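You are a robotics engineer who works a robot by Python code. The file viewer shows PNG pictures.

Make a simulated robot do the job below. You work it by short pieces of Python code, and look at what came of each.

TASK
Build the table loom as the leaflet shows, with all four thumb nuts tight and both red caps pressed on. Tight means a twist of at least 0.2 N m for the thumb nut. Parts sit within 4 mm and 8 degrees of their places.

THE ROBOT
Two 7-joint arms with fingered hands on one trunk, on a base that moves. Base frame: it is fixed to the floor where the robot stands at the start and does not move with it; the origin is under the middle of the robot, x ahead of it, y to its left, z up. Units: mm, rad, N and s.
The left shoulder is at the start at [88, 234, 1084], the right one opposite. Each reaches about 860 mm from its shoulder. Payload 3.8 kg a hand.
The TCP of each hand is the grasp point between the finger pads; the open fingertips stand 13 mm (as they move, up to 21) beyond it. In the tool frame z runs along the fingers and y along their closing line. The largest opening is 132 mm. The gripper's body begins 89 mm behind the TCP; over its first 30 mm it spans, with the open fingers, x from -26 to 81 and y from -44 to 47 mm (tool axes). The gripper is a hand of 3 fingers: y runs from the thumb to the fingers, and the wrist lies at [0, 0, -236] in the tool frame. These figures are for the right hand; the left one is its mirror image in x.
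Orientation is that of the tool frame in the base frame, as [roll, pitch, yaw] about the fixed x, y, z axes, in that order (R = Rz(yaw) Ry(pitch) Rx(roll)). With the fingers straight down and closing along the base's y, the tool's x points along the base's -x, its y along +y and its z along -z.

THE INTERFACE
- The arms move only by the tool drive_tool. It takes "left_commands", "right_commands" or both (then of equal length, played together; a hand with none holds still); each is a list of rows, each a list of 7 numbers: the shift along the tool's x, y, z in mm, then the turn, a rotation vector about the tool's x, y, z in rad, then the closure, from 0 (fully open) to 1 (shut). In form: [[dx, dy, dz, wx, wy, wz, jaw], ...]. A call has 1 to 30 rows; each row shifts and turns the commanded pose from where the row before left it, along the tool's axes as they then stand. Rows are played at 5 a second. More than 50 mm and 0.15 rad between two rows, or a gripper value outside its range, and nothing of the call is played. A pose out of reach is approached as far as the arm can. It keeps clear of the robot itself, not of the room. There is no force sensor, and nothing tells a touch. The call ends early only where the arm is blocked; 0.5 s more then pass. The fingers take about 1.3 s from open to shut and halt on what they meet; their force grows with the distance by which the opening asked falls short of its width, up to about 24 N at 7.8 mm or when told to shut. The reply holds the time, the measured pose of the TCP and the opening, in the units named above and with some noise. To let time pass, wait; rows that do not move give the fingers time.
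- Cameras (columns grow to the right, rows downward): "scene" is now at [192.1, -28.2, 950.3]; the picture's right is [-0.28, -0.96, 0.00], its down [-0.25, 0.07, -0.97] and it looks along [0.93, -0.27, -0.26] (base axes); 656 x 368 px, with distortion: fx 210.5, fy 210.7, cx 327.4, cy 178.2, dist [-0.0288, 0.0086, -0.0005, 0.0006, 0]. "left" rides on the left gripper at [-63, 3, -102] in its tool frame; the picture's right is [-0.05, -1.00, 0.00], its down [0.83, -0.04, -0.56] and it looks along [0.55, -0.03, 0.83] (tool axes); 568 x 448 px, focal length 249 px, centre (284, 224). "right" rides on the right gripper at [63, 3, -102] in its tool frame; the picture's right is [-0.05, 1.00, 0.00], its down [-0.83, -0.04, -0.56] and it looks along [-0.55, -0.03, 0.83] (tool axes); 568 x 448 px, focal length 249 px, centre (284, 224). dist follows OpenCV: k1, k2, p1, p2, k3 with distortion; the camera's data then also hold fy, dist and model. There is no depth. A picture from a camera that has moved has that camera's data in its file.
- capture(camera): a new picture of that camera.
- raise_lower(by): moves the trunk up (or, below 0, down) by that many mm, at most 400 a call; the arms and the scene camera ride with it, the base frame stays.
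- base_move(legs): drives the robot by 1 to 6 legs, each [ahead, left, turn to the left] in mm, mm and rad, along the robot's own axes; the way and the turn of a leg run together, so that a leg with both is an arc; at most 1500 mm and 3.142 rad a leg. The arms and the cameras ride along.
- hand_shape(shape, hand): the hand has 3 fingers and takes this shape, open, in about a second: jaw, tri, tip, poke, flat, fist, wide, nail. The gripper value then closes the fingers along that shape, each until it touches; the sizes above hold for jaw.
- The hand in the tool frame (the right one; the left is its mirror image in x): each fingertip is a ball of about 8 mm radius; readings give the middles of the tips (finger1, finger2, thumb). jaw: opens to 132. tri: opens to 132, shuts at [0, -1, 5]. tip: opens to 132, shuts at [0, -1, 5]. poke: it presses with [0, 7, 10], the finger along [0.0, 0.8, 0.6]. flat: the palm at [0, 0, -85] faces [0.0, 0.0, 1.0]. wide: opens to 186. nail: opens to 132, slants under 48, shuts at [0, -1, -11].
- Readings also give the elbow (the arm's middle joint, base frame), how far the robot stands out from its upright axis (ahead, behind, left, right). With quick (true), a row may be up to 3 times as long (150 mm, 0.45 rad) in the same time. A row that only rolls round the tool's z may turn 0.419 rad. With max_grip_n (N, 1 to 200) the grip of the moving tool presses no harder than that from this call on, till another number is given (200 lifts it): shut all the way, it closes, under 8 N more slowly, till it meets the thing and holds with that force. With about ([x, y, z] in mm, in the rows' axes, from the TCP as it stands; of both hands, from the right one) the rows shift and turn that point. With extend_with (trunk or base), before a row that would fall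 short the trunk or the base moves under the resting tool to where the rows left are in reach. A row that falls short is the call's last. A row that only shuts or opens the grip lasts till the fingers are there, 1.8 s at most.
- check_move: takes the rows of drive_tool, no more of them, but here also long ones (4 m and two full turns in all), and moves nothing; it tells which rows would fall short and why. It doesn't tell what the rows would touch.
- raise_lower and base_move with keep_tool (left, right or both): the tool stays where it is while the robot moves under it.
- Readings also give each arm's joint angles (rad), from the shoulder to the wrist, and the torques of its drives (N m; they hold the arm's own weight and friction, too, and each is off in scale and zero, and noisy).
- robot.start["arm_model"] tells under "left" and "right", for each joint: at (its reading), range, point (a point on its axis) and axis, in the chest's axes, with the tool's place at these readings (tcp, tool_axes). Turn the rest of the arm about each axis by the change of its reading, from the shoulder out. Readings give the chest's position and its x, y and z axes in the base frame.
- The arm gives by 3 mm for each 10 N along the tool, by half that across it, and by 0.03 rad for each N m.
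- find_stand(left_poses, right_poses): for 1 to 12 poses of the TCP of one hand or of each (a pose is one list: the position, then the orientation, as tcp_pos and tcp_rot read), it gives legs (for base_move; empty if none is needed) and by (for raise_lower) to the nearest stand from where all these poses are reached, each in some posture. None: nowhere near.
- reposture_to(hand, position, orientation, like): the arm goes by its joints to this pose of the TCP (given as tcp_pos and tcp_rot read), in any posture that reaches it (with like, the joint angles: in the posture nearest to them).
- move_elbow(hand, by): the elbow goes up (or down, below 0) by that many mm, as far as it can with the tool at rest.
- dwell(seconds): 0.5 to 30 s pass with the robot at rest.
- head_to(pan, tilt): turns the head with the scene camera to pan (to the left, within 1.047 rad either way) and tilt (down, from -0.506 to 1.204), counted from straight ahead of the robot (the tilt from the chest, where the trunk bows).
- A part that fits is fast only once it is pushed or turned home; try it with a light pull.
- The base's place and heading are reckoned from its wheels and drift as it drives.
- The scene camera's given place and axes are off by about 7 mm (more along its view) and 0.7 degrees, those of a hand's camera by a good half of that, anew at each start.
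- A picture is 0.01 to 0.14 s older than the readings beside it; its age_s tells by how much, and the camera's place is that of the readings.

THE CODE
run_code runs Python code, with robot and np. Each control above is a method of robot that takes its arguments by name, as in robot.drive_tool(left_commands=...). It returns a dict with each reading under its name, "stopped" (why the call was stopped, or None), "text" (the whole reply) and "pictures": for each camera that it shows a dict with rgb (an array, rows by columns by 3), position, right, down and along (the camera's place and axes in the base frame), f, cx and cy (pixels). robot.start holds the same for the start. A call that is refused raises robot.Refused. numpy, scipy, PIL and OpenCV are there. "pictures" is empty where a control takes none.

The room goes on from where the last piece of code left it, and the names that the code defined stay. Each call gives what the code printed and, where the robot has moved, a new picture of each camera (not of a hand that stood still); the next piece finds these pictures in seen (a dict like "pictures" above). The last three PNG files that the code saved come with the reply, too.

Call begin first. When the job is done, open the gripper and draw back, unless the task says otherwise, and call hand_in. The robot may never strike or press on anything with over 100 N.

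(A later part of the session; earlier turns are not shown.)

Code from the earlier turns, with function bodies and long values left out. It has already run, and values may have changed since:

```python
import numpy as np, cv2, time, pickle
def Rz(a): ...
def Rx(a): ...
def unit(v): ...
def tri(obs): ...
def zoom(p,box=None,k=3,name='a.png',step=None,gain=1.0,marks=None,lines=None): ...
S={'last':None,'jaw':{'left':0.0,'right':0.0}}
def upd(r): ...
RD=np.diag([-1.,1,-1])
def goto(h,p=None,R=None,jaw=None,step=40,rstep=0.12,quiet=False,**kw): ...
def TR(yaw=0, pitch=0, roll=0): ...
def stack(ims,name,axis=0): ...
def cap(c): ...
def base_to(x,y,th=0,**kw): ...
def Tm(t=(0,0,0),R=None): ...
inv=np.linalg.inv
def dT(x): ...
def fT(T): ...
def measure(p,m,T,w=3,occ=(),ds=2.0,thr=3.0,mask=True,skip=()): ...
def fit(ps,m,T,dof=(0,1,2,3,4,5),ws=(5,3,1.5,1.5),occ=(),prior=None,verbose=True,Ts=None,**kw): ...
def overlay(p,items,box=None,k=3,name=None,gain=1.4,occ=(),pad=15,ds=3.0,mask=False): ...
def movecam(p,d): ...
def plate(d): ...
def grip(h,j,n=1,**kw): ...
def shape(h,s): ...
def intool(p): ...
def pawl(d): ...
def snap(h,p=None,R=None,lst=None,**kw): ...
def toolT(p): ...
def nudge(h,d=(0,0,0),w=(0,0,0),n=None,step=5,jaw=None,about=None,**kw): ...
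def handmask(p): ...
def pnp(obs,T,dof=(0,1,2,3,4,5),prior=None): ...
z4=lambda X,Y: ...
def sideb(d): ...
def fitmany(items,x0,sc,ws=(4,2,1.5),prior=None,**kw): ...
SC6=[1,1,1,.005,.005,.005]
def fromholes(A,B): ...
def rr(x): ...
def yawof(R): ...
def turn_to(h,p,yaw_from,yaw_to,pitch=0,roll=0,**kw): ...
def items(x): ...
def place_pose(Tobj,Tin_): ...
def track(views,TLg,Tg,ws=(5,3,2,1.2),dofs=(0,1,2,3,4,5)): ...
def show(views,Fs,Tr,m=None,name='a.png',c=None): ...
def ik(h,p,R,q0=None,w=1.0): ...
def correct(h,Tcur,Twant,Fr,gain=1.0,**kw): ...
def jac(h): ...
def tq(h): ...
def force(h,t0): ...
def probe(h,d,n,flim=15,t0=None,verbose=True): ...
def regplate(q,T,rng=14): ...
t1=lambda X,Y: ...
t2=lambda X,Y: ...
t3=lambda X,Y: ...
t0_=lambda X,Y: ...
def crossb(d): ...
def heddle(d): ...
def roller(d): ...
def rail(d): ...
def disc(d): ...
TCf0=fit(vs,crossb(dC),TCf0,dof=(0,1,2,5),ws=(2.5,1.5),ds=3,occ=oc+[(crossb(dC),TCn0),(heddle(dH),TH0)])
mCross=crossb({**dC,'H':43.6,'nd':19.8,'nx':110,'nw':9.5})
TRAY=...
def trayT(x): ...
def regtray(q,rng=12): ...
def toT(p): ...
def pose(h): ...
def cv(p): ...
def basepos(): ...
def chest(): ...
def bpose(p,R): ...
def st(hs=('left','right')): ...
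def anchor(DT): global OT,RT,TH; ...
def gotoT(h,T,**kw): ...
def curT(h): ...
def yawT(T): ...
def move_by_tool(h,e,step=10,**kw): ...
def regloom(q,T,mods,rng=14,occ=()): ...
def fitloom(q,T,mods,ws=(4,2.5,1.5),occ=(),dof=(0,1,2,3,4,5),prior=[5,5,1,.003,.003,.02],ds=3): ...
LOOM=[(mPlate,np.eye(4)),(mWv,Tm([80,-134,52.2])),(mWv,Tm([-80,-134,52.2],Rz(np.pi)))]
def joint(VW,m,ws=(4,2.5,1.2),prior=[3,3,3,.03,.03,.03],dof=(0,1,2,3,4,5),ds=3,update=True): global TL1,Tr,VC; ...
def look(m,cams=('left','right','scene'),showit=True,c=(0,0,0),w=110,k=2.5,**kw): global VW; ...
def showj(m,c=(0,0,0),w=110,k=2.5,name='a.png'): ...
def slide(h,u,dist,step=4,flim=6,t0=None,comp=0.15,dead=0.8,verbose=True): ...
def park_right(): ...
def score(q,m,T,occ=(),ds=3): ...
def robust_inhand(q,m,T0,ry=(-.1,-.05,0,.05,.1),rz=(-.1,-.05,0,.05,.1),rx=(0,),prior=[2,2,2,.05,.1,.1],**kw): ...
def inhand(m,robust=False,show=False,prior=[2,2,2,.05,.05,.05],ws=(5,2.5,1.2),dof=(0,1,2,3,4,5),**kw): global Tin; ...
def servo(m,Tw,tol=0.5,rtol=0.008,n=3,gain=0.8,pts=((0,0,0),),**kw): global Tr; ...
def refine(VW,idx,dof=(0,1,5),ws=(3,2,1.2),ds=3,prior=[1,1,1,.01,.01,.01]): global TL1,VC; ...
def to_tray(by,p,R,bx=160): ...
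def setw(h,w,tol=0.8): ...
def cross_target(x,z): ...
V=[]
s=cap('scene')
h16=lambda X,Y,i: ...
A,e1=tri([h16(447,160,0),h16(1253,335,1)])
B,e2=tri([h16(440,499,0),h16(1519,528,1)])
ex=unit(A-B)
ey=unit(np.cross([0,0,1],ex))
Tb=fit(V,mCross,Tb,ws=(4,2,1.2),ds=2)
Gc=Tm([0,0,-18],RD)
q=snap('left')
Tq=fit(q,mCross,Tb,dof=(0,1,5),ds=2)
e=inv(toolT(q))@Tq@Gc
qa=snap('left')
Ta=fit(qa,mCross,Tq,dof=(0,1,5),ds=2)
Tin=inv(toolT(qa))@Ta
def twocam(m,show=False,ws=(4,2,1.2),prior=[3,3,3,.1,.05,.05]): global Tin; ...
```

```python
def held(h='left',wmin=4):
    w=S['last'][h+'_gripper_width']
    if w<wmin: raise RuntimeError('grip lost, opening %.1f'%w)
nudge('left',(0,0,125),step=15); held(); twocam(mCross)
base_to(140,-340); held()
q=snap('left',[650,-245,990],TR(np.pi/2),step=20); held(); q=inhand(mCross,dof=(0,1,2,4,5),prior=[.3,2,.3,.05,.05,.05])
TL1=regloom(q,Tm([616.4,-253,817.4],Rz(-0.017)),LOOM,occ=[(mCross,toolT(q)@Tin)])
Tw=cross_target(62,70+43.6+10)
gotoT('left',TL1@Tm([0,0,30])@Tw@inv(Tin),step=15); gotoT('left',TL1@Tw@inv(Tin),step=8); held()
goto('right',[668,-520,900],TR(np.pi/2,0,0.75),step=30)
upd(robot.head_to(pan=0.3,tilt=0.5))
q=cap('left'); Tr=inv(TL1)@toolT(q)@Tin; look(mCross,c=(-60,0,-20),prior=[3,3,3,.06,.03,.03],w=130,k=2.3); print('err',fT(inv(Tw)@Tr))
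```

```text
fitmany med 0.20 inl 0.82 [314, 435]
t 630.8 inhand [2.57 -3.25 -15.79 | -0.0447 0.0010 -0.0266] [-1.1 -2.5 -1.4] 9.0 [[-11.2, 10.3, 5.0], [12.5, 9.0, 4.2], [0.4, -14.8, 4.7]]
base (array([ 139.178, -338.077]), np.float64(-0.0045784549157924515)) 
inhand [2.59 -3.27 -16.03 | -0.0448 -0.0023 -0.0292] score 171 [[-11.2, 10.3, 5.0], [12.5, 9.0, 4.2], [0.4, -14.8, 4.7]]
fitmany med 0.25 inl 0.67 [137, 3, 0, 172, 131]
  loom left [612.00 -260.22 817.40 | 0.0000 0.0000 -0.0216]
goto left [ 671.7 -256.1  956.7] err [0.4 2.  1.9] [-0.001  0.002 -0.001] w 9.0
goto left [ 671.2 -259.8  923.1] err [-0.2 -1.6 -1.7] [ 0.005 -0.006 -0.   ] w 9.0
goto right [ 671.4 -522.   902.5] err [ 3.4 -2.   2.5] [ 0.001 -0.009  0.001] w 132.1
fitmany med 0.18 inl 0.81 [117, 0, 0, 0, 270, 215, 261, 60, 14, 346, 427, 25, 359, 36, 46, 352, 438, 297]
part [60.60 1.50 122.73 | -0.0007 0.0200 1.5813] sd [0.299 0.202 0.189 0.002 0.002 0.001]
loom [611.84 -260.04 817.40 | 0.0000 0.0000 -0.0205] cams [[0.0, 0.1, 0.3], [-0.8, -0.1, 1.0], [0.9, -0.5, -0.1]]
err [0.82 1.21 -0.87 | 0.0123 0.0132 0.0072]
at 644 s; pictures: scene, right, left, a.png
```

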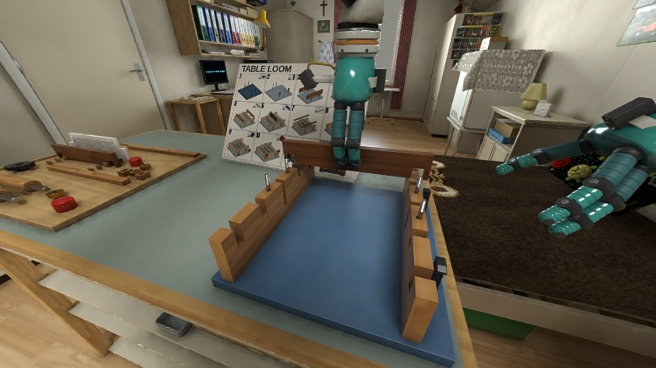

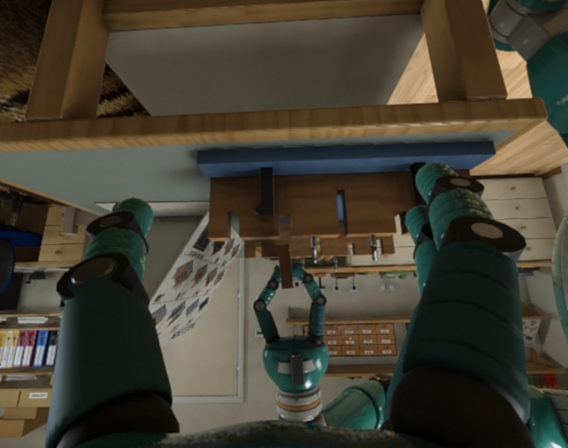

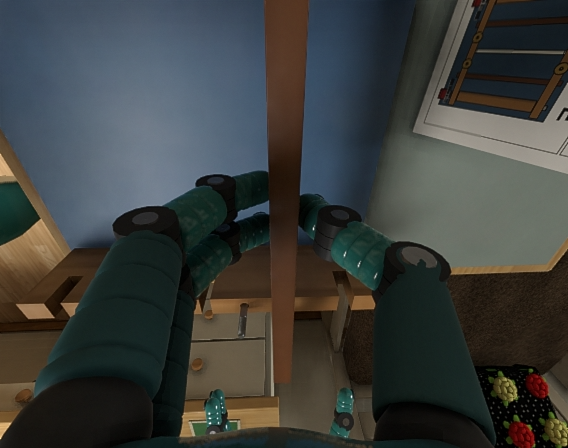

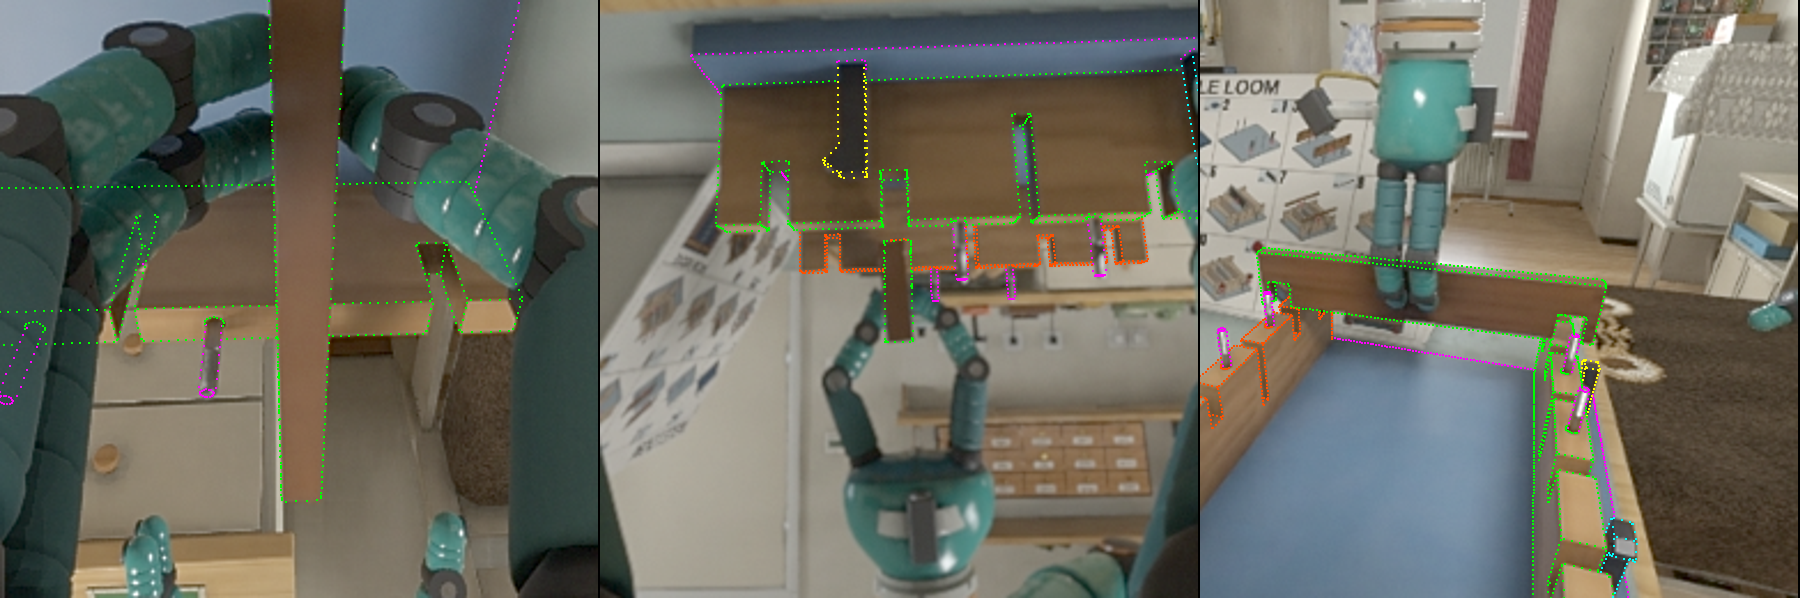

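```python
CP=((110,0,-43.6),(-110,0,-43.6),(110,0,-24),(-110,0,-24))
kwc=dict(prior=[3,3,3,.06,.03,.03])
ok=servo(mCross,cross_target(62,70+43.6+3),pts=CP,tol=0.6,n=4,**kwc)
nudge('left',(0,0,-1),n=1); t0=tq('left'); d,ax=slide('left',(0,0,-1),10,step=2,flim=3,t0=t0); Tr=Tm([0,0,-d-1])@Tr
look(mCross,c=(-60,0,-20),w=130,k=2.3,**kwc); print('err',fT(inv(cross_target(62,Tr[2,3]))@Tr))
```

```text
fitmany med 0.18 inl 0.81 [121, 0, 0, 0, 278, 215, 261, 59, 14, 334, 423, 31, 344, 36, 46, 346, 412, 287]
part [61.01 0.81 116.91 | 0.0026 0.0084 1.5810] sd [0.325 0.176 0.183 0.002 0.002 0.001]
loom [611.92 -259.59 817.40 | 0.0000 0.0000 -0.0210] cams [[0.0, -0.1, -0.5], [-0.8, 0.3, 0.9], [0.9, 0.1, -0.1]]
  servo err [[-1.86, -0.03, -0.08], [-0.33, -0.02, 0.71], [-1.72, 0.04, -0.09], [-0.19, 0.05, 0.71]] [0.007 0.004 0.007]
fitmany med 0.19 inl 0.81 [112, 0, 0, 0, 277, 216, 262, 58, 15, 339, 421, 26, 347, 36, 46, 339, 408, 294]
part [61.58 0.18 116.52 | -0.0004 -0.0143 1.5663] sd [0.289 0.178 0.199 0.002 0.002 0.001]
loom [611.83 -259.29 817.40 | 0.0000 0.0000 -0.0211] cams [[0.0, -0.1, 0.3], [-0.9, 0.7, 1.2], [0.9, 0.4, -0.1]]
  servo err [[1.03, -0.12, 0.9], [-0.66, -0.11, -1.05], [0.84, -0.29, 0.9], [-0.85, -0.28, -1.05]] [-0.009 -0.009 -0.008]
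fitmany med 0.18 inl 0.82 [109, 0, 0, 0, 304, 215, 262, 56, 14, 338, 428, 31, 349, 36, 46, 343, 408, 293]
part [62.37 0.35 116.76 | -0.0003 -0.0038 1.5720] sd [0.305 0.166 0.173 0.002 0.002 0.001]
loom [611.13 -259.53 817.40 | 0.0000 0.0000 -0.0204] cams [[-0.0, -0.0, -0.1], [-1.4, 0.4, 0.9], [0.2, -0.0, -0.1]]
  servo err [[0.91, -0.23, 0.4], [0.45, -0.23, -0.08], [0.86, -0.27, 0.4], [0.4, -0.28, -0.08]] [-0.003 -0.002 -0.002]
fitmany med 0.17 inl 0.82 [112, 0, 0, 0, 306, 134, 259, 61, 15, 356, 424, 37, 345, 36, 46, 348, 417, 285]
part [62.31 0.36 117.00 | -0.0549 -0.0604 1.5716] sd [0.275 0.196 0.178 0.006 0.002 0.001]
loom [612.22 -259.84 817.40 | 0.0000 0.0000 -0.0206] cams [[0.0, -0.0, 0.5], [-0.3, 0.2, 1.0], [1.2, -0.2, -0.2]]
  servo err [[3.87, -0.16, 0.89], [3.52, -0.16, 0.13], [2.43, -0.23, 0.84], [2.09, -0.23, 0.08]] [-0.073 -0.003 -0.002]
slide 2:0.9[0.1, 0.5, 0.0] 4:-1.6[-0.1, 0.2, 0.0] 6:-0.1[-0.3, 0.5, 0.0] 8:0.0[-0.4, 0.6, 0.0] 10:0.6[-0.3, -0.4, 0.0] moved [ -1.1  -0.8 -11.3]
fitmany med 0.17 inl 0.83 [107, 0, 0, 0, 271, 135, 263, 58, 16, 325, 415, 43, 351, 30, 45, 331, 397, 278]
part [61.19 1.54 105.73 | -0.0630 -0.0527 1.5728] sd [0.306 0.153 0.175 0.006 0.002 0.001]
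loom [611.97 -259.82 817.40 | 0.0000 0.0000 -0.0215] cams [[-0.0, 0.0, 0.9], [0.0, -0.9, 1.5], [1.0, -0.3, -0.2]]
err [0.87 0.61 0.00 | -0.0736 0.0067 -0.0006]
at 653 s; pictures: scene, left, a.png
```

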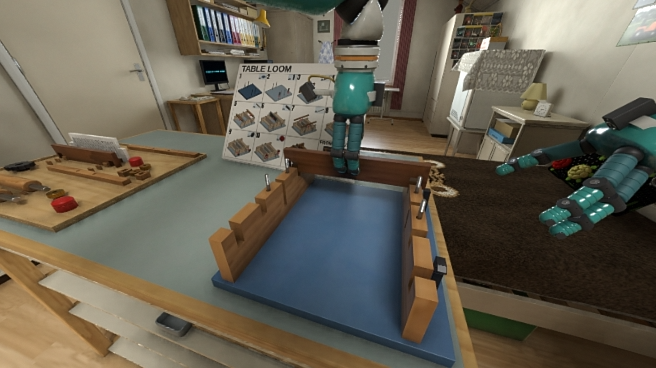

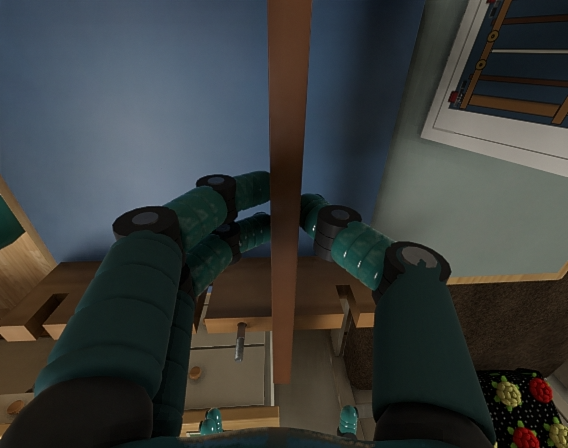

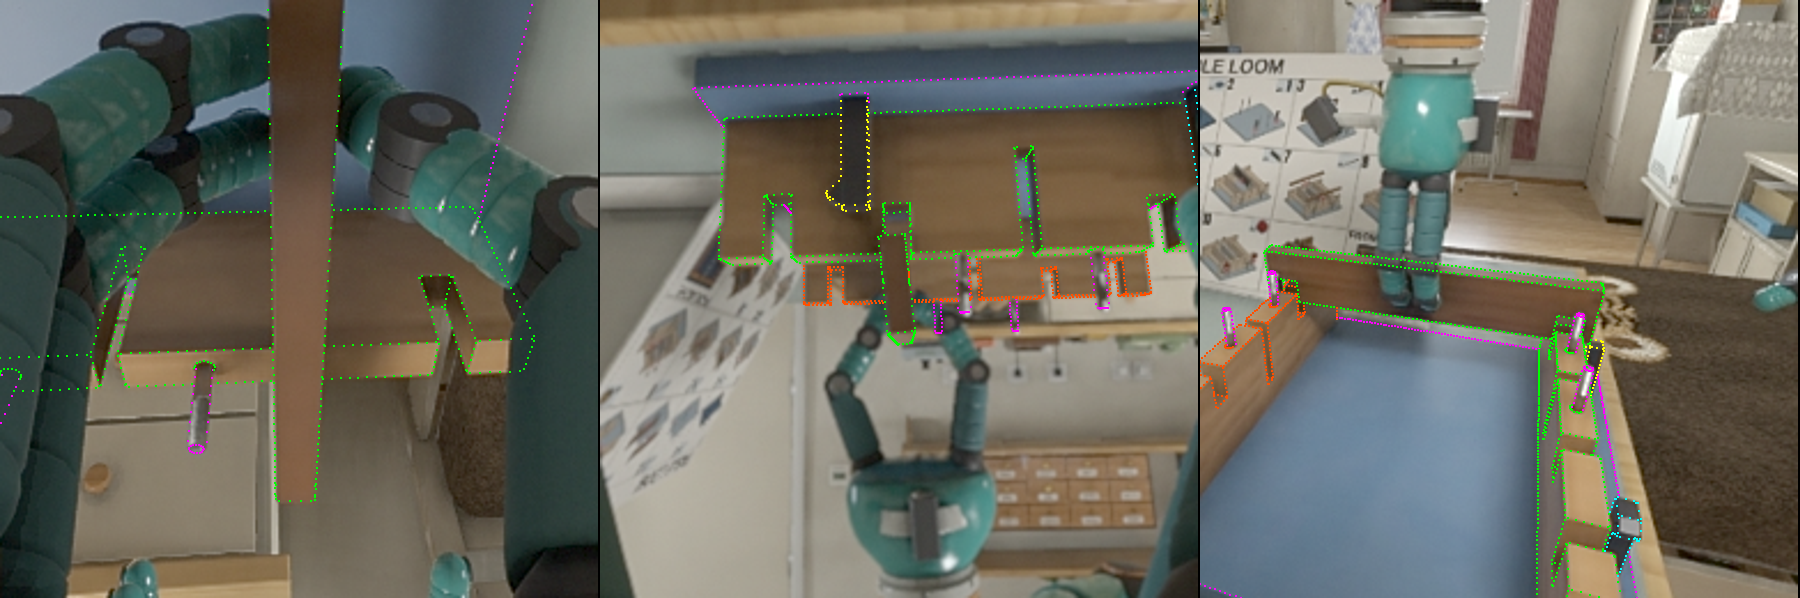

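```python
CP2=((110,0,-24),(-110,0,-24))
ok=servo(mCross,cross_target(62,70+24+4),pts=CP2,tol=0.45,rtol=0.015,n=4,gain=0.7,**kwc)
nudge('left',(0,0,-1),n=1); t0=tq('left'); d,ax=slide('left',(0,0,-1),12,step=1.5,flim=3,t0=t0); Tr=Tm([0,0,-d-1])@Tr
look(mCross,c=(-60,0,-20),w=130,k=2.3,**kwc); print('err',fT(inv(cross_target(62,Tr[2,3]))@Tr))
```

```text
fitmany med 0.17 inl 0.83 [120, 0, 0, 0, 292, 136, 264, 50, 17, 308, 417, 50, 351, 25, 46, 330, 382, 275]
part [61.70 1.14 97.60 | -0.0116 -0.0221 1.5707] sd [0.385 0.151 0.177 0.006 0.002 0.001]
loom [612.54 -259.09 817.40 | 0.0000 0.0000 -0.0222] cams [[-0.1, 0.0, 0.9], [0.1, -0.2, 1.3], [1.8, 1.1, 0.2]]
  servo err [[0.77, 0.62, 0.34], [0.05, 0.62, -1.13]] [-0.021 -0.007 -0.003]
fitmany med 0.17 inl 0.83 [122, 0, 0, 0, 299, 134, 261, 51, 16, 316, 415, 108, 304, 27, 46, 322, 390, 266]
part [61.79 1.12 97.37 | 0.0030 -0.0043 1.5793] sd [0.395 0.147 0.184 0.005 0.002 0.001]
loom [612.57 -258.83 817.40 | 0.0000 0.0000 -0.0224] cams [[-0.0, 0.0, 0.5], [0.0, -0.1, 1.0], [1.5, 1.2, -0.1]]
  servo err [[-0.57, 0.55, -0.12], [0.58, 0.56, -1.15]] [-0.001 -0.005  0.005]
fitmany med 0.17 inl 0.83 [123, 0, 0, 0, 290, 137, 267, 50, 15, 318, 411, 46, 373, 25, 46, 319, 386, 257]
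part [62.22 0.12 97.80 | -0.0101 -0.0022 1.5702] sd [0.357 0.151 0.188 0.007 0.002 0.001]
loom [612.00 -259.38 817.40 | 0.0000 0.0000 -0.0211] cams [[-0.0, 0.0, -0.3], [0.0, -0.5, 1.1], [1.6, 0.5, 0.6]]
  servo err [[1.04, -0.68, -0.75], [0.17, -0.68, 0.36]] [-0.008  0.005 -0.004]
fitmany med 0.18 inl 0.83 [124, 0, 0, 0, 288, 139, 257, 50, 16, 311, 412, 50, 372, 25, 46, 313, 387, 255]
part [61.54 -0.14 98.24 | -0.0115 -0.0069 1.5736] sd [0.371 0.135 0.189 0.007 0.002 0.001]
loom [611.97 -258.86 817.40 | 0.0000 0.0000 -0.0205] cams [[-0.1, -0.0, 1.0], [0.2, 0.0, 1.1], [1.7, 0.8, 0.7]]
  servo err [[0.06, -0.89, -0.08], [-0.04, -0.89, 0.57]] [-0.012  0.003 -0.   ]
slide 2:-1.5[-0.2, -0.4, 0.0] 3:0.4[-1.0, 0.3, 0.0] 4:1.7[-1.2, 0.3, 0.0] 6:3.1[-1.1, 0.4, 0.0] moved [ 1.   0.2 -2.5]
fitmany med 0.17 inl 0.82 [122, 0, 0, 0, 297, 139, 251, 42, 16, 309, 392, 44, 306, 23, 45, 324, 405, 258]
part [62.49 1.13 93.64 | 0.0344 0.0356 1.5725] sd [0.415 0.146 0.189 0.008 0.002 0.001]
loom [611.92 -259.07 817.40 | 0.0000 0.0000 -0.0208] cams [[-1.1, 0.0, 0.2], [0.0, -0.2, 1.0], [1.1, 0.5, -0.0]]
err [0.45 -0.69 0.00 | 0.0445 0.0007 -0.0013]
at 659 s; pictures: scene, left, a.png
```

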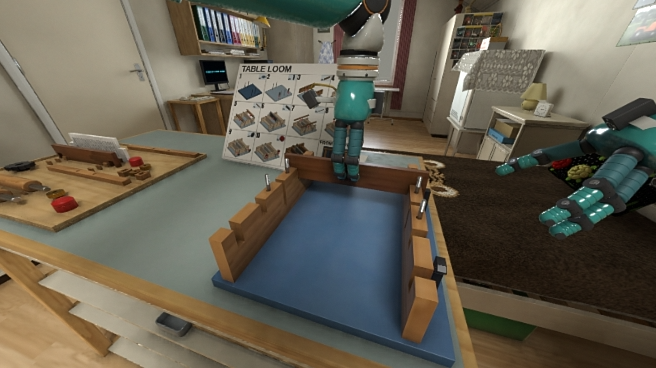

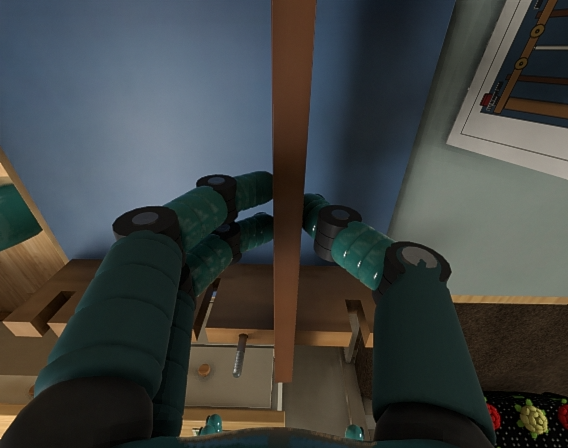

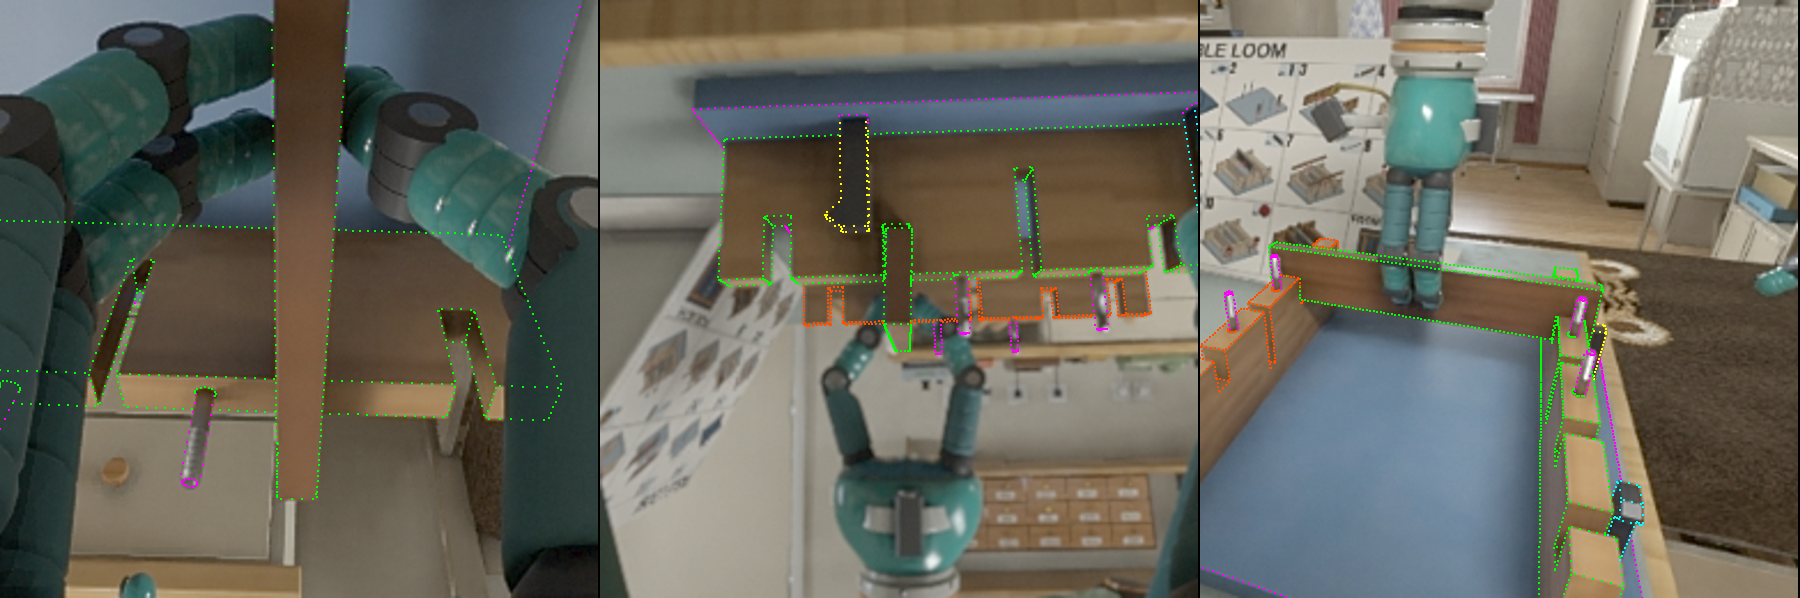

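```python
lib20=r'''
def hop(h,offs,u=(0,0,-1),lift=2.5,extra_=3.0,flim=2.5,t0=None,step=1.5,center=None):
    """from a blocked place: back off, shift by each offset (dx,dy,dz[,turn about u]) and try again"""
    u=unit(u); cur=np.zeros(4)
    for o in offs:
        o=np.r_[o,0][:4]; nudge(h,-u*lift,n=1); dd=o-cur; cur=o
        nudge(h,dd[:3],w=-u*dd[3],n=1,about=center)
        d,ax=slide(h,u,lift+extra_,step=step,flim=flim,t0=t0,comp=0,verbose=False); print('hop',o,'went',d,'F %.1f'%ax,'tcp',pose(h)[0].round(1))
        if ax<=flim: return True
    return False
'''
open('lib20.py','w').write(lib20); exec(lib20)
ok=hop('left',[(0.8,0,0),(-0.8,0,0),(1.5,0,0),(-1.5,0,0)],t0=t0)
Tr=Tm([0,0,-3 if ok else 0])@Tr; look(mCross,c=(-60,0,-20),w=130,k=2.3,**kwc); print('err',fT(inv(cross_target(62,Tr[2,3]))@Tr))
```

```text
hop [0.8 0.  0.  0. ] went 5.5 F 0.5 tcp [ 671.6 -258.4  889.4]
fitmany med 0.17 inl 0.82 [118, 0, 0, 0, 298, 138, 264, 50, 16, 309, 406, 52, 307, 23, 46, 348, 419, 238]
part [62.19 1.19 89.01 | 0.0102 0.0194 1.5735] sd [0.348 0.133 0.172 0.008 0.002 0.001]
loom [611.91 -258.73 817.40 | 0.0000 0.0000 -0.0207] cams [[-1.2, -0.1, 0.9], [-0.0, 0.1, 1.0], [1.0, 1.0, -0.1]]
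err [0.51 -0.38 0.00 | 0.0188 0.0058 -0.0006]
at 663 s; pictures: scene, left, a.png
```

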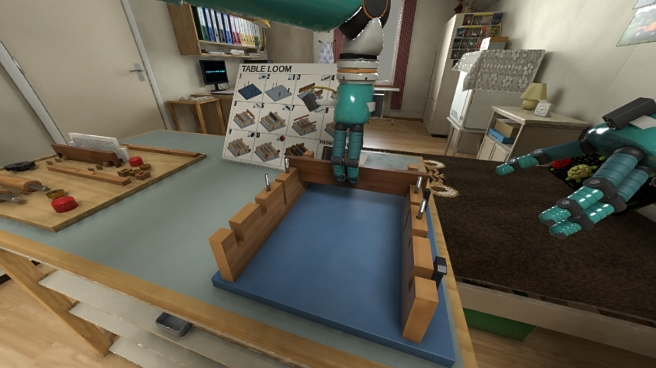

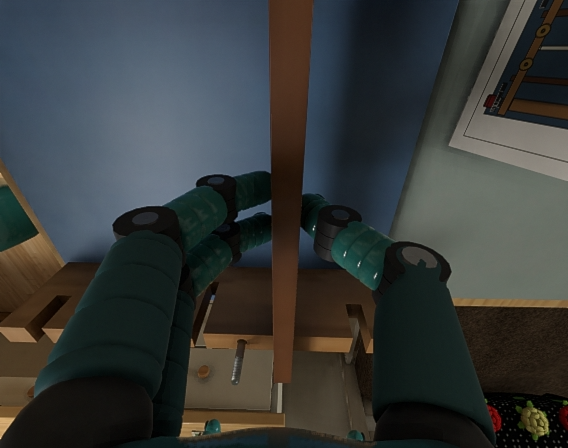

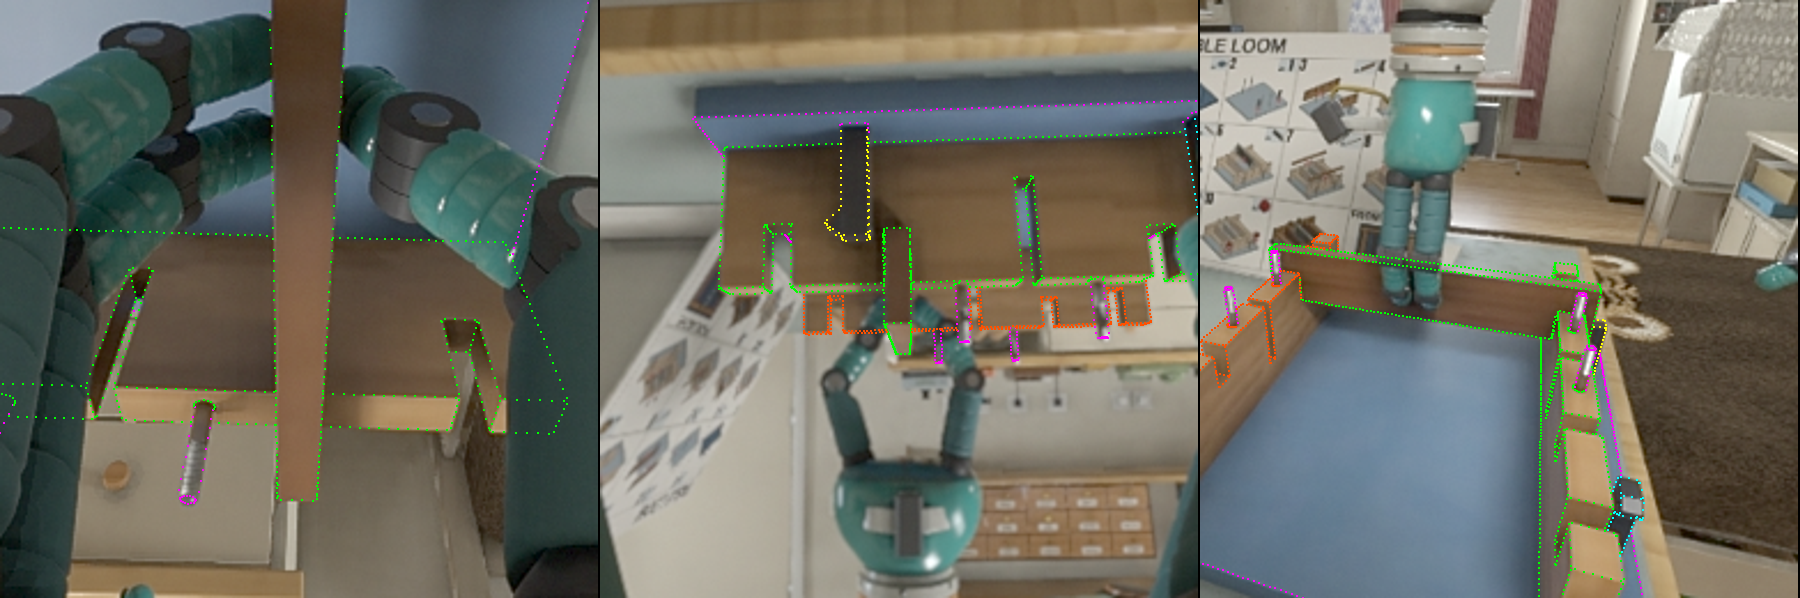

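```python
d,ax=slide('left',(0,0,-1),26,step=2,flim=6,t0=t0); Tr=cross_target(62,max(70,Tr[2,3]-d))
look(mCross,showit=False,**kwc)
if Tr[2,3]<71.5:
    grip('left',0.75); nudge('left',(0,0,60),step=15); look(mCross,c=(-60,0,-20),w=130,k=2.3,**kwc)
```

```text
slide 2:0.0[-0.8, 0.2, 0.0] 4:0.6[-1.1, 0.2, 0.0] 6:0.6[-0.9, 0.2, 0.0] 8:0.0[-0.9, 0.2, 0.0] 10:0.2[0.6, -0.2, 0.0] 12:-0.0[0.1, 0.2, 0.0] 14:1.2[1.8, 0.5, 0.0] 16:-0.1[0.7, 0.4, 0.0] 18:0.1[0.8, 0.2, 0.0] 20:4.2[1.3, 0.7, 0.0] 22:7.8[2.5, 1.0, 0.0] moved [ -0.8  -1.6 -18.4]
fitmany med 0.17 inl 0.81 [101, 0, 0, 0, 290, 131, 269, 50, 16, 310, 409, 87, 306, 23, 46, 391, 454, 231]
part [61.45 0.13 69.99 | -0.0042 -0.0031 1.5735] sd [0.338 0.163 0.189 0.007 0.002 0.001]
loom [612.67 -258.79 817.40 | 0.0000 0.0000 -0.0207] cams [[-0.0, -0.1, -0.5], [0.1, 0.4, 0.1], [1.7, 0.9, -0.0]]
grip left 0.75 w 33.7 [[-11.7, 24.5, 4.7], [12.5, 24.2, 5.8], [0.0, -26.7, 4.2]] 
fitmany med 0.17 inl 0.82 [138, 0, 0, 0, 310, 148, 262, 52, 15, 345, 411, 100, 306, 23, 45, 401, 451, 240]
part [61.52 0.21 70.09 | -0.0024 -0.0023 1.5736] sd [0.314 0.131 0.184 0.007 0.002 0.001]
loom [611.84 -259.59 817.40 | 0.0000 0.0000 -0.0205] cams [[-0.8, 0.0, 0.4], [0.0, -0.0, 0.2], [1.0, 0.0, -0.1]]
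at 672 s; pictures: scene, left, a.png
```

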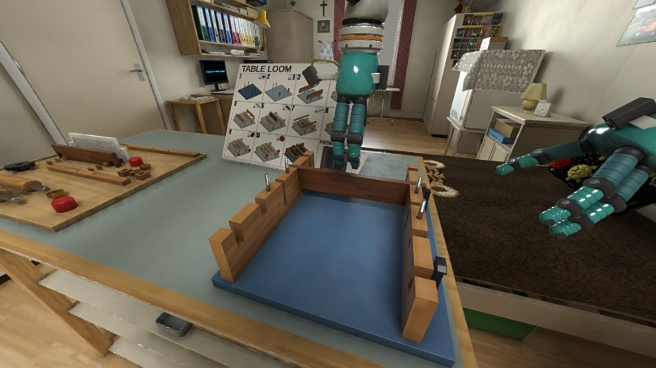

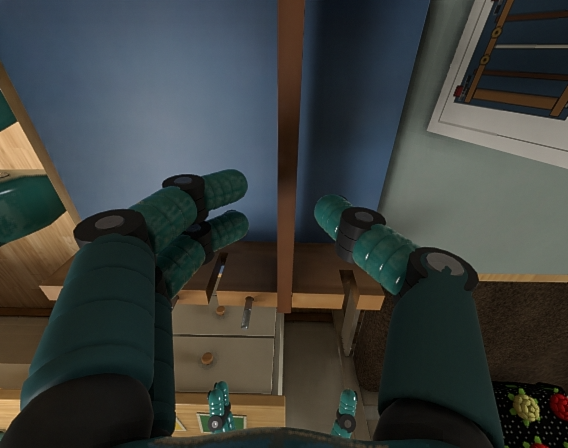

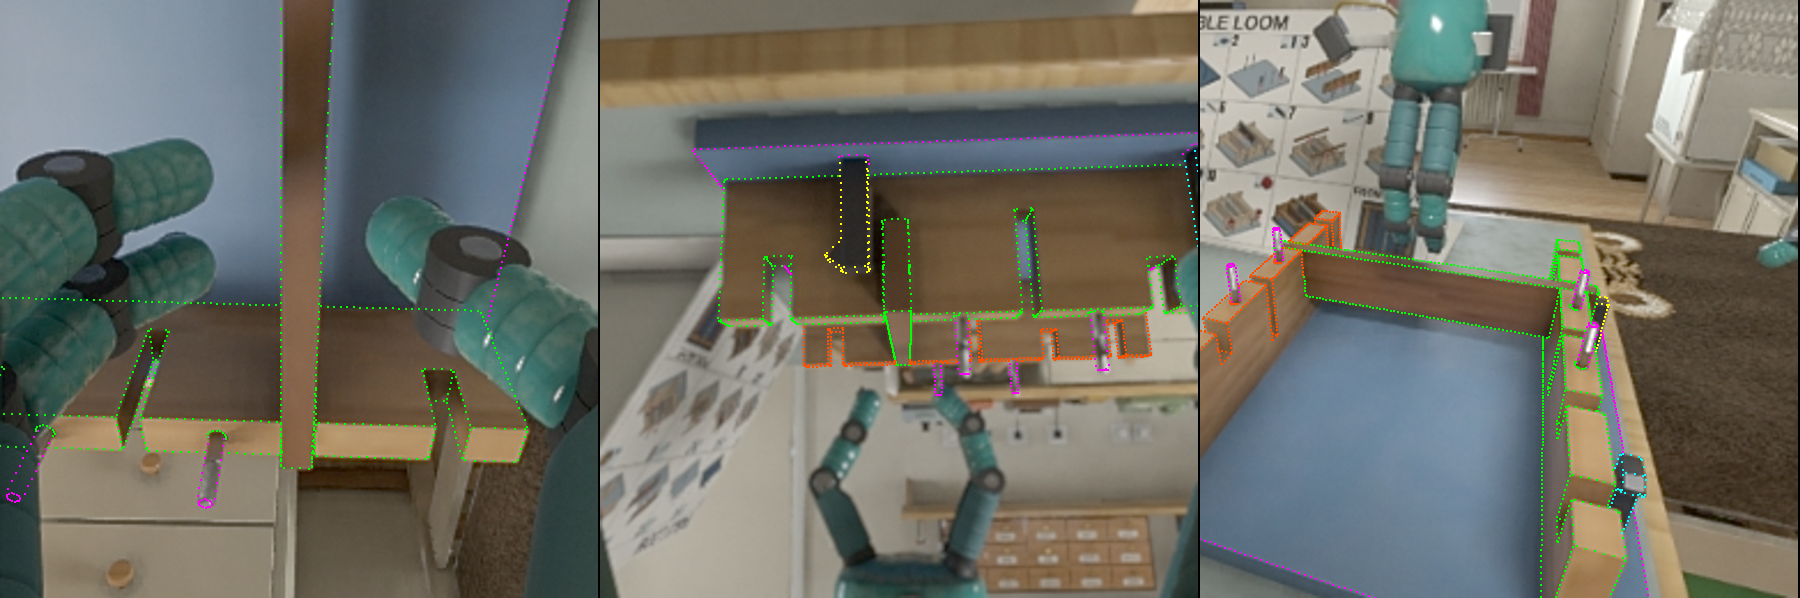

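```python
LOOM.append((mCross,Tr.copy()))
nudge('left',(0,0,90),step=25); nudge('right',(0,-20,80),step=25); park_right()
q=to_tray(250,[640,520,1000],TR(np.pi/2,0,0.3))
setw('left',20)
tilt=0.45
Gt=Tm([0,0,-19])@Tm(R=Rx(-tilt))@Tm([0,0,4],RD)    # tips' middle 19 mm under the top edge
print((TCf0@Gt)[:3,2],(TCf0@Gt)[:3,3])
gotoT('left',Tm([-15,0,70])@TCf0@Gt,step=25)
gotoT('left',Tm([0,0,35])@TCf0@Gt,step=15)
q=snap('left'); Tq=fit(q,mCross,TCf0,dof=(0,1,5),ds=2,occ=[TRAY['h']]); e=inv(toolT(q))@Tq@Gt; print(fT(inv(Tq)@toolT(q)@inv(Gt))); st('left')
upd(robot.head_to(pan=0.7,tilt=0.5))
overlay(q,[(mCross,Tq),TRAY['h']],k=2.5,name='a.png',pad=60,gain=2);
```

```text
goto right [ 491.8 -595.  1091.6] err [2.5 3.2 1.6] [-0.002  0.005 -0.002] w 132.1
base (array([161.398, 252.909]), np.float64(-0.006578454915792453)) 
goto left [ 637.8  517.4 1004. ] err [-2.2 -2.6  4. ] [ 0.001 -0.009  0.002] w 34.0
fitmany med 0.15 inl 0.91 [219, 169, 252, 161]
tray [ 0.845 -8.12  -0.009]
setw 17.6 [[-12.6, 16.5, 5.0], [11.6, 17.4, 5.0], [-0.4, -16.8, 3.3]]
[ 0.435  0.009 -0.9  ] [677.755 533.773 833.972]
goto left [662.6 534.8 903.2] err [-0.1  1.1 -0.8] [ 0.001 -0.003 -0.002] w 17.1
goto left [678.8 535.6 868.6] err [ 1.1  1.8 -0.4] [ 0.001 -0.003 -0.002] w 17.1
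fit [680.57 534.47 849.37 | 0.0000 0.0000 1.5904] n 277 inl 0.87 med 0.19 sd [0.617 0.045 0.001]
[1.18 0.41 35.26 | -0.0012 -0.0013 0.0009]
left [678.7 535.3 868.7] x [ 0.02  -1.    -0.001] z [ 0.437  0.01  -0.899] w 17.1 jaw q [1.223, 1.227, -1.356, 1.887, -2.128, 1.038, 1.14] elb [ 384.  744. 1177.]
t 692.0 base [162. 257.] 0.002 trunk [-483.0, -2.0]
at 693 s; pictures: scene, right, left, a.png
```

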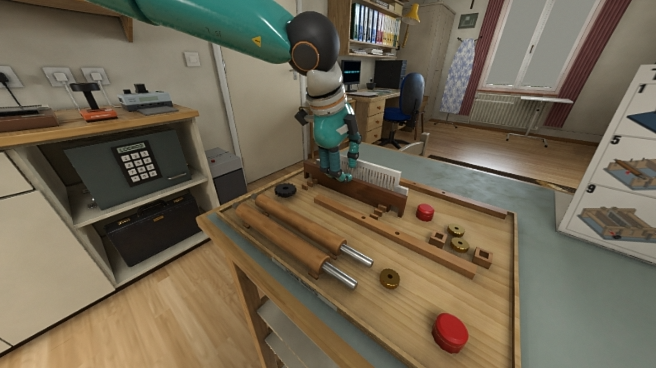

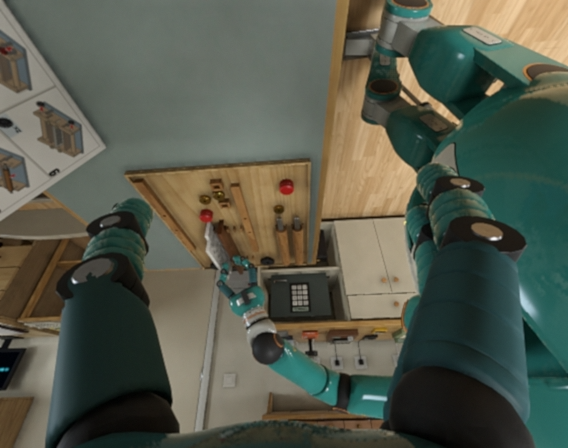

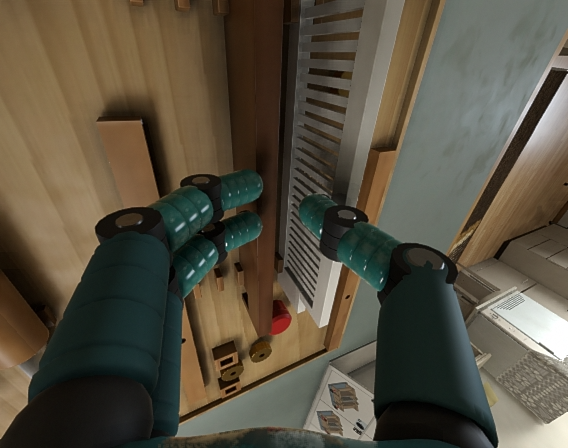

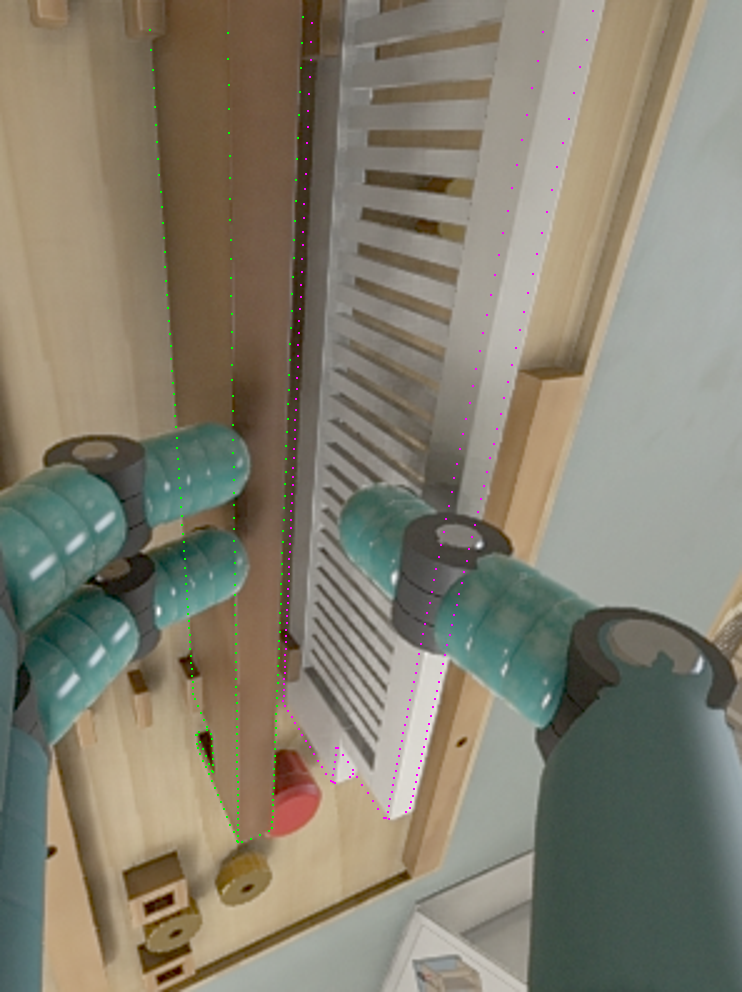

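```python
nudge('left',(0.4,-1,-4),n=2); t0=tq('left')
d,ax=slide('left',(0,0,-1),31,step=3,flim=2.5,t0=t0,comp=0.2)
qa=snap('left'); Ta=fit(qa,mCross,Tq,dof=(0,1,5),ds=2); print(fT(inv(Ta)@toolT(qa)@inv(Gt)))
if d>26:
    grip('left',1.0,max_grip_n=5); qa=snap('left'); grip('left',1.0,2,max_grip_n=11); Tin=inv(toolT(qa))@Ta; twocam(mCross)
    t0=tq('left'); nudge('left',(0,0,18),step=3); print(force('left',t0)); held()
    b_=robust_inhand(snap('left'),mCross,Tin,ry=(0,),rz=(0,),rx=(-.4,-.3,-.2,-.1,0,.1,.2,.3,.4),prior=[1,2,1,.1,.05,.05]); Tin=b_[1]
    twocam(mCross,True)
```

```text
slide 3:-0.3[0.6, -0.3, 0.0] 6:-0.4[0.2, 0.4, 0.0] 9:-0.1[-0.0, 0.4, 0.0] 12:1.1[-0.9, 0.4, 0.0] 15:-1.2[1.2, -0.1, 0.0] 18:1.4[-1.0, 0.5, 0.0] 21:-0.8[1.2, 0.3, 0.0] 24:-0.8[0.6, 0.1, 0.0] 27:-0.3[0.6, 0.3, 0.0] 30:-1.6[1.8, -0.1, 0.0] 31:-0.2[0.6, 0.3, 0.0] moved [  1.5   0.7 -30.6]
fit [680.57 534.00 849.37 | 0.0000 0.0000 1.5886] n 293 inl 0.88 med 0.17 sd [0.497 0.045 0.001]
[-0.50 0.09 1.29 | -0.0008 -0.0019 0.0037]
grip left 1.0 w 10.2 [[-11.9, 14.8, 5.7], [12.3, 15.0, 5.8], [0.9, -13.8, 4.3]] 
grip left 1.0 w 9.9 [[-11.8, 13.5, 5.9], [11.4, 13.8, 5.7], [-1.0, -13.3, 3.9]] 
fitmany med 0.11 inl 0.91 [278, 397]
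t 702.6 inhand [0.37 -7.04 -12.00 | -0.3939 0.0040 0.0004] [ 1.3 -0.1 -0.4] 9.7 [[-11.8, 13.5, 5.9], [11.4, 13.8, 5.7], [-1.0, -13.3, 3.9]]
[ 1.162  2.291 -1.738 -0.035 -0.054  0.007]
fitmany med 0.34 inl 0.65 [166, 240]
t 705.1 inhand [27.74 -0.55 -13.54 | -0.0478 -0.1227 0.0043] [ 0.2  0.  -4.4] 10.3 [[-11.8, 13.5, 5.9], [12.1, 13.4, 4.3], [0.1, -11.6, 3.1]]
at 705 s; pictures: scene, left, b.png
```

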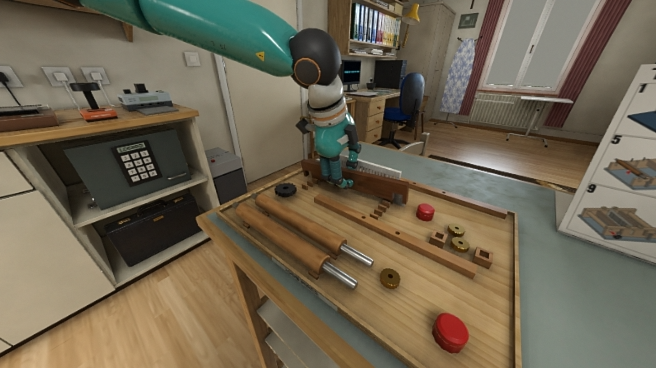

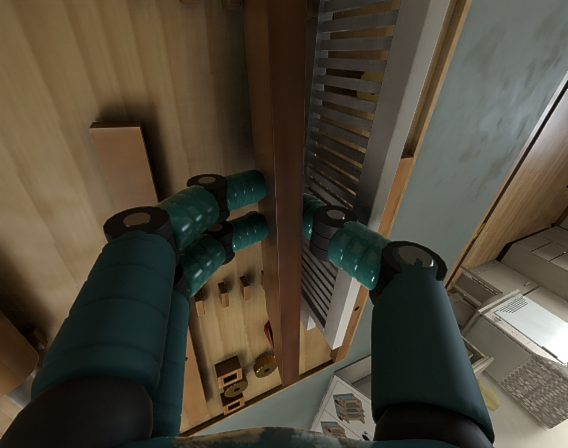

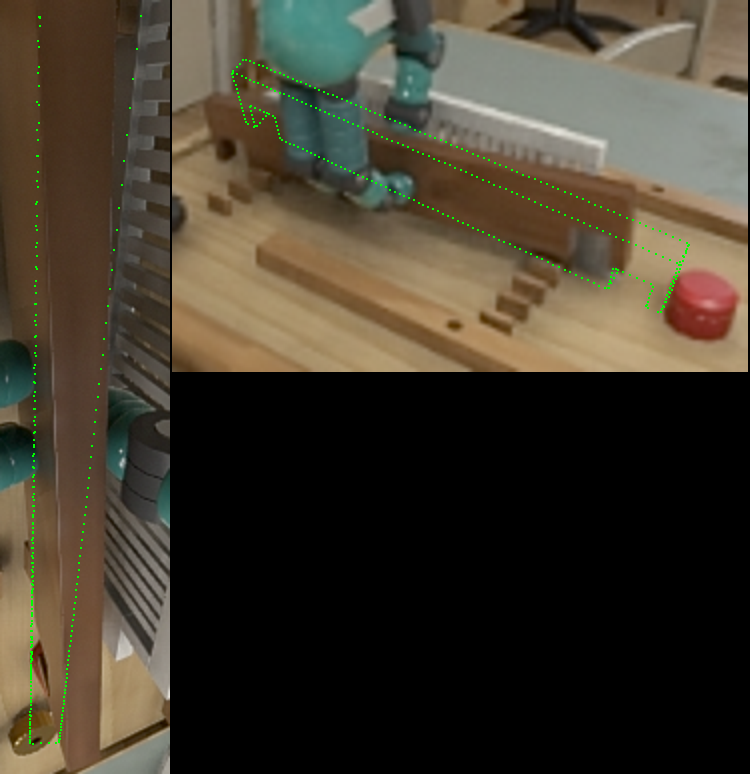

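```python
Tin=inv(toolT(qa))@Ta; Tin=Tm([0,0,4])@Tm(R=Rx(0.08))@Tm([0,0,-4])@Tin
twocam(mCross,ws=(6,4,2,1.2),prior=[1,3,2,.1,.05,.05])
nudge('left',(0,0,10),step=4); nudge('left',(-60,0,5),step=10); held(); twocam(mCross,prior=[1,3,2,.1,.05,.05])
Tset=Tm([584,450,805.4+43.6+14],Rz(np.pi/2+0.02))
gotoT('left',Tm([0,0,15])@Tset@inv(Tin),step=12); held(); twocam(mCross,True,prior=[1,3,2,.1,.05,.05]); print(fT(inv(Tset)@curT('left')@Tin))
```

```text
fitmany med 0.19 inl 0.75 [84, 400]
t 705.6 inhand [-66.01 -4.59 -24.79 | -0.3048 0.1142 -0.0025] [ 8.2 70.1  3.4] 10.3 [[-11.8, 13.5, 5.9], [12.1, 13.4, 4.3], [0.1, -11.6, 3.1]]
fitmany med 0.26 inl 0.71 [102, 166]
t 708.9 inhand [-55.68 -6.92 -13.41 | -0.2986 0.1765 0.0273] [  0.  -12.2  -4. ] 9.3 [[-12.2, 13.2, 4.6], [12.3, 11.2, 4.6], [-1.0, -11.9, 3.7]]
goto left [585.4 396.2 852.4] err [ 0.2 -1.4 -1.5] [0. 0. 0.] w 9.4
fitmany med 0.28 inl 0.68 [63, 234]
t 712.2 inhand [-56.39 -7.51 -15.60 | -0.3062 0.1632 0.0273] [ 8.  -0.1 -5.7] 9.4 [[-12.7, 11.9, 4.9], [12.3, 11.2, 4.6], [-1.0, -11.9, 3.7]]
[-1.28 -0.22 15.52 | 0.0079 -0.0111 0.0028]
at 712 s; pictures: scene, left, b.png
```

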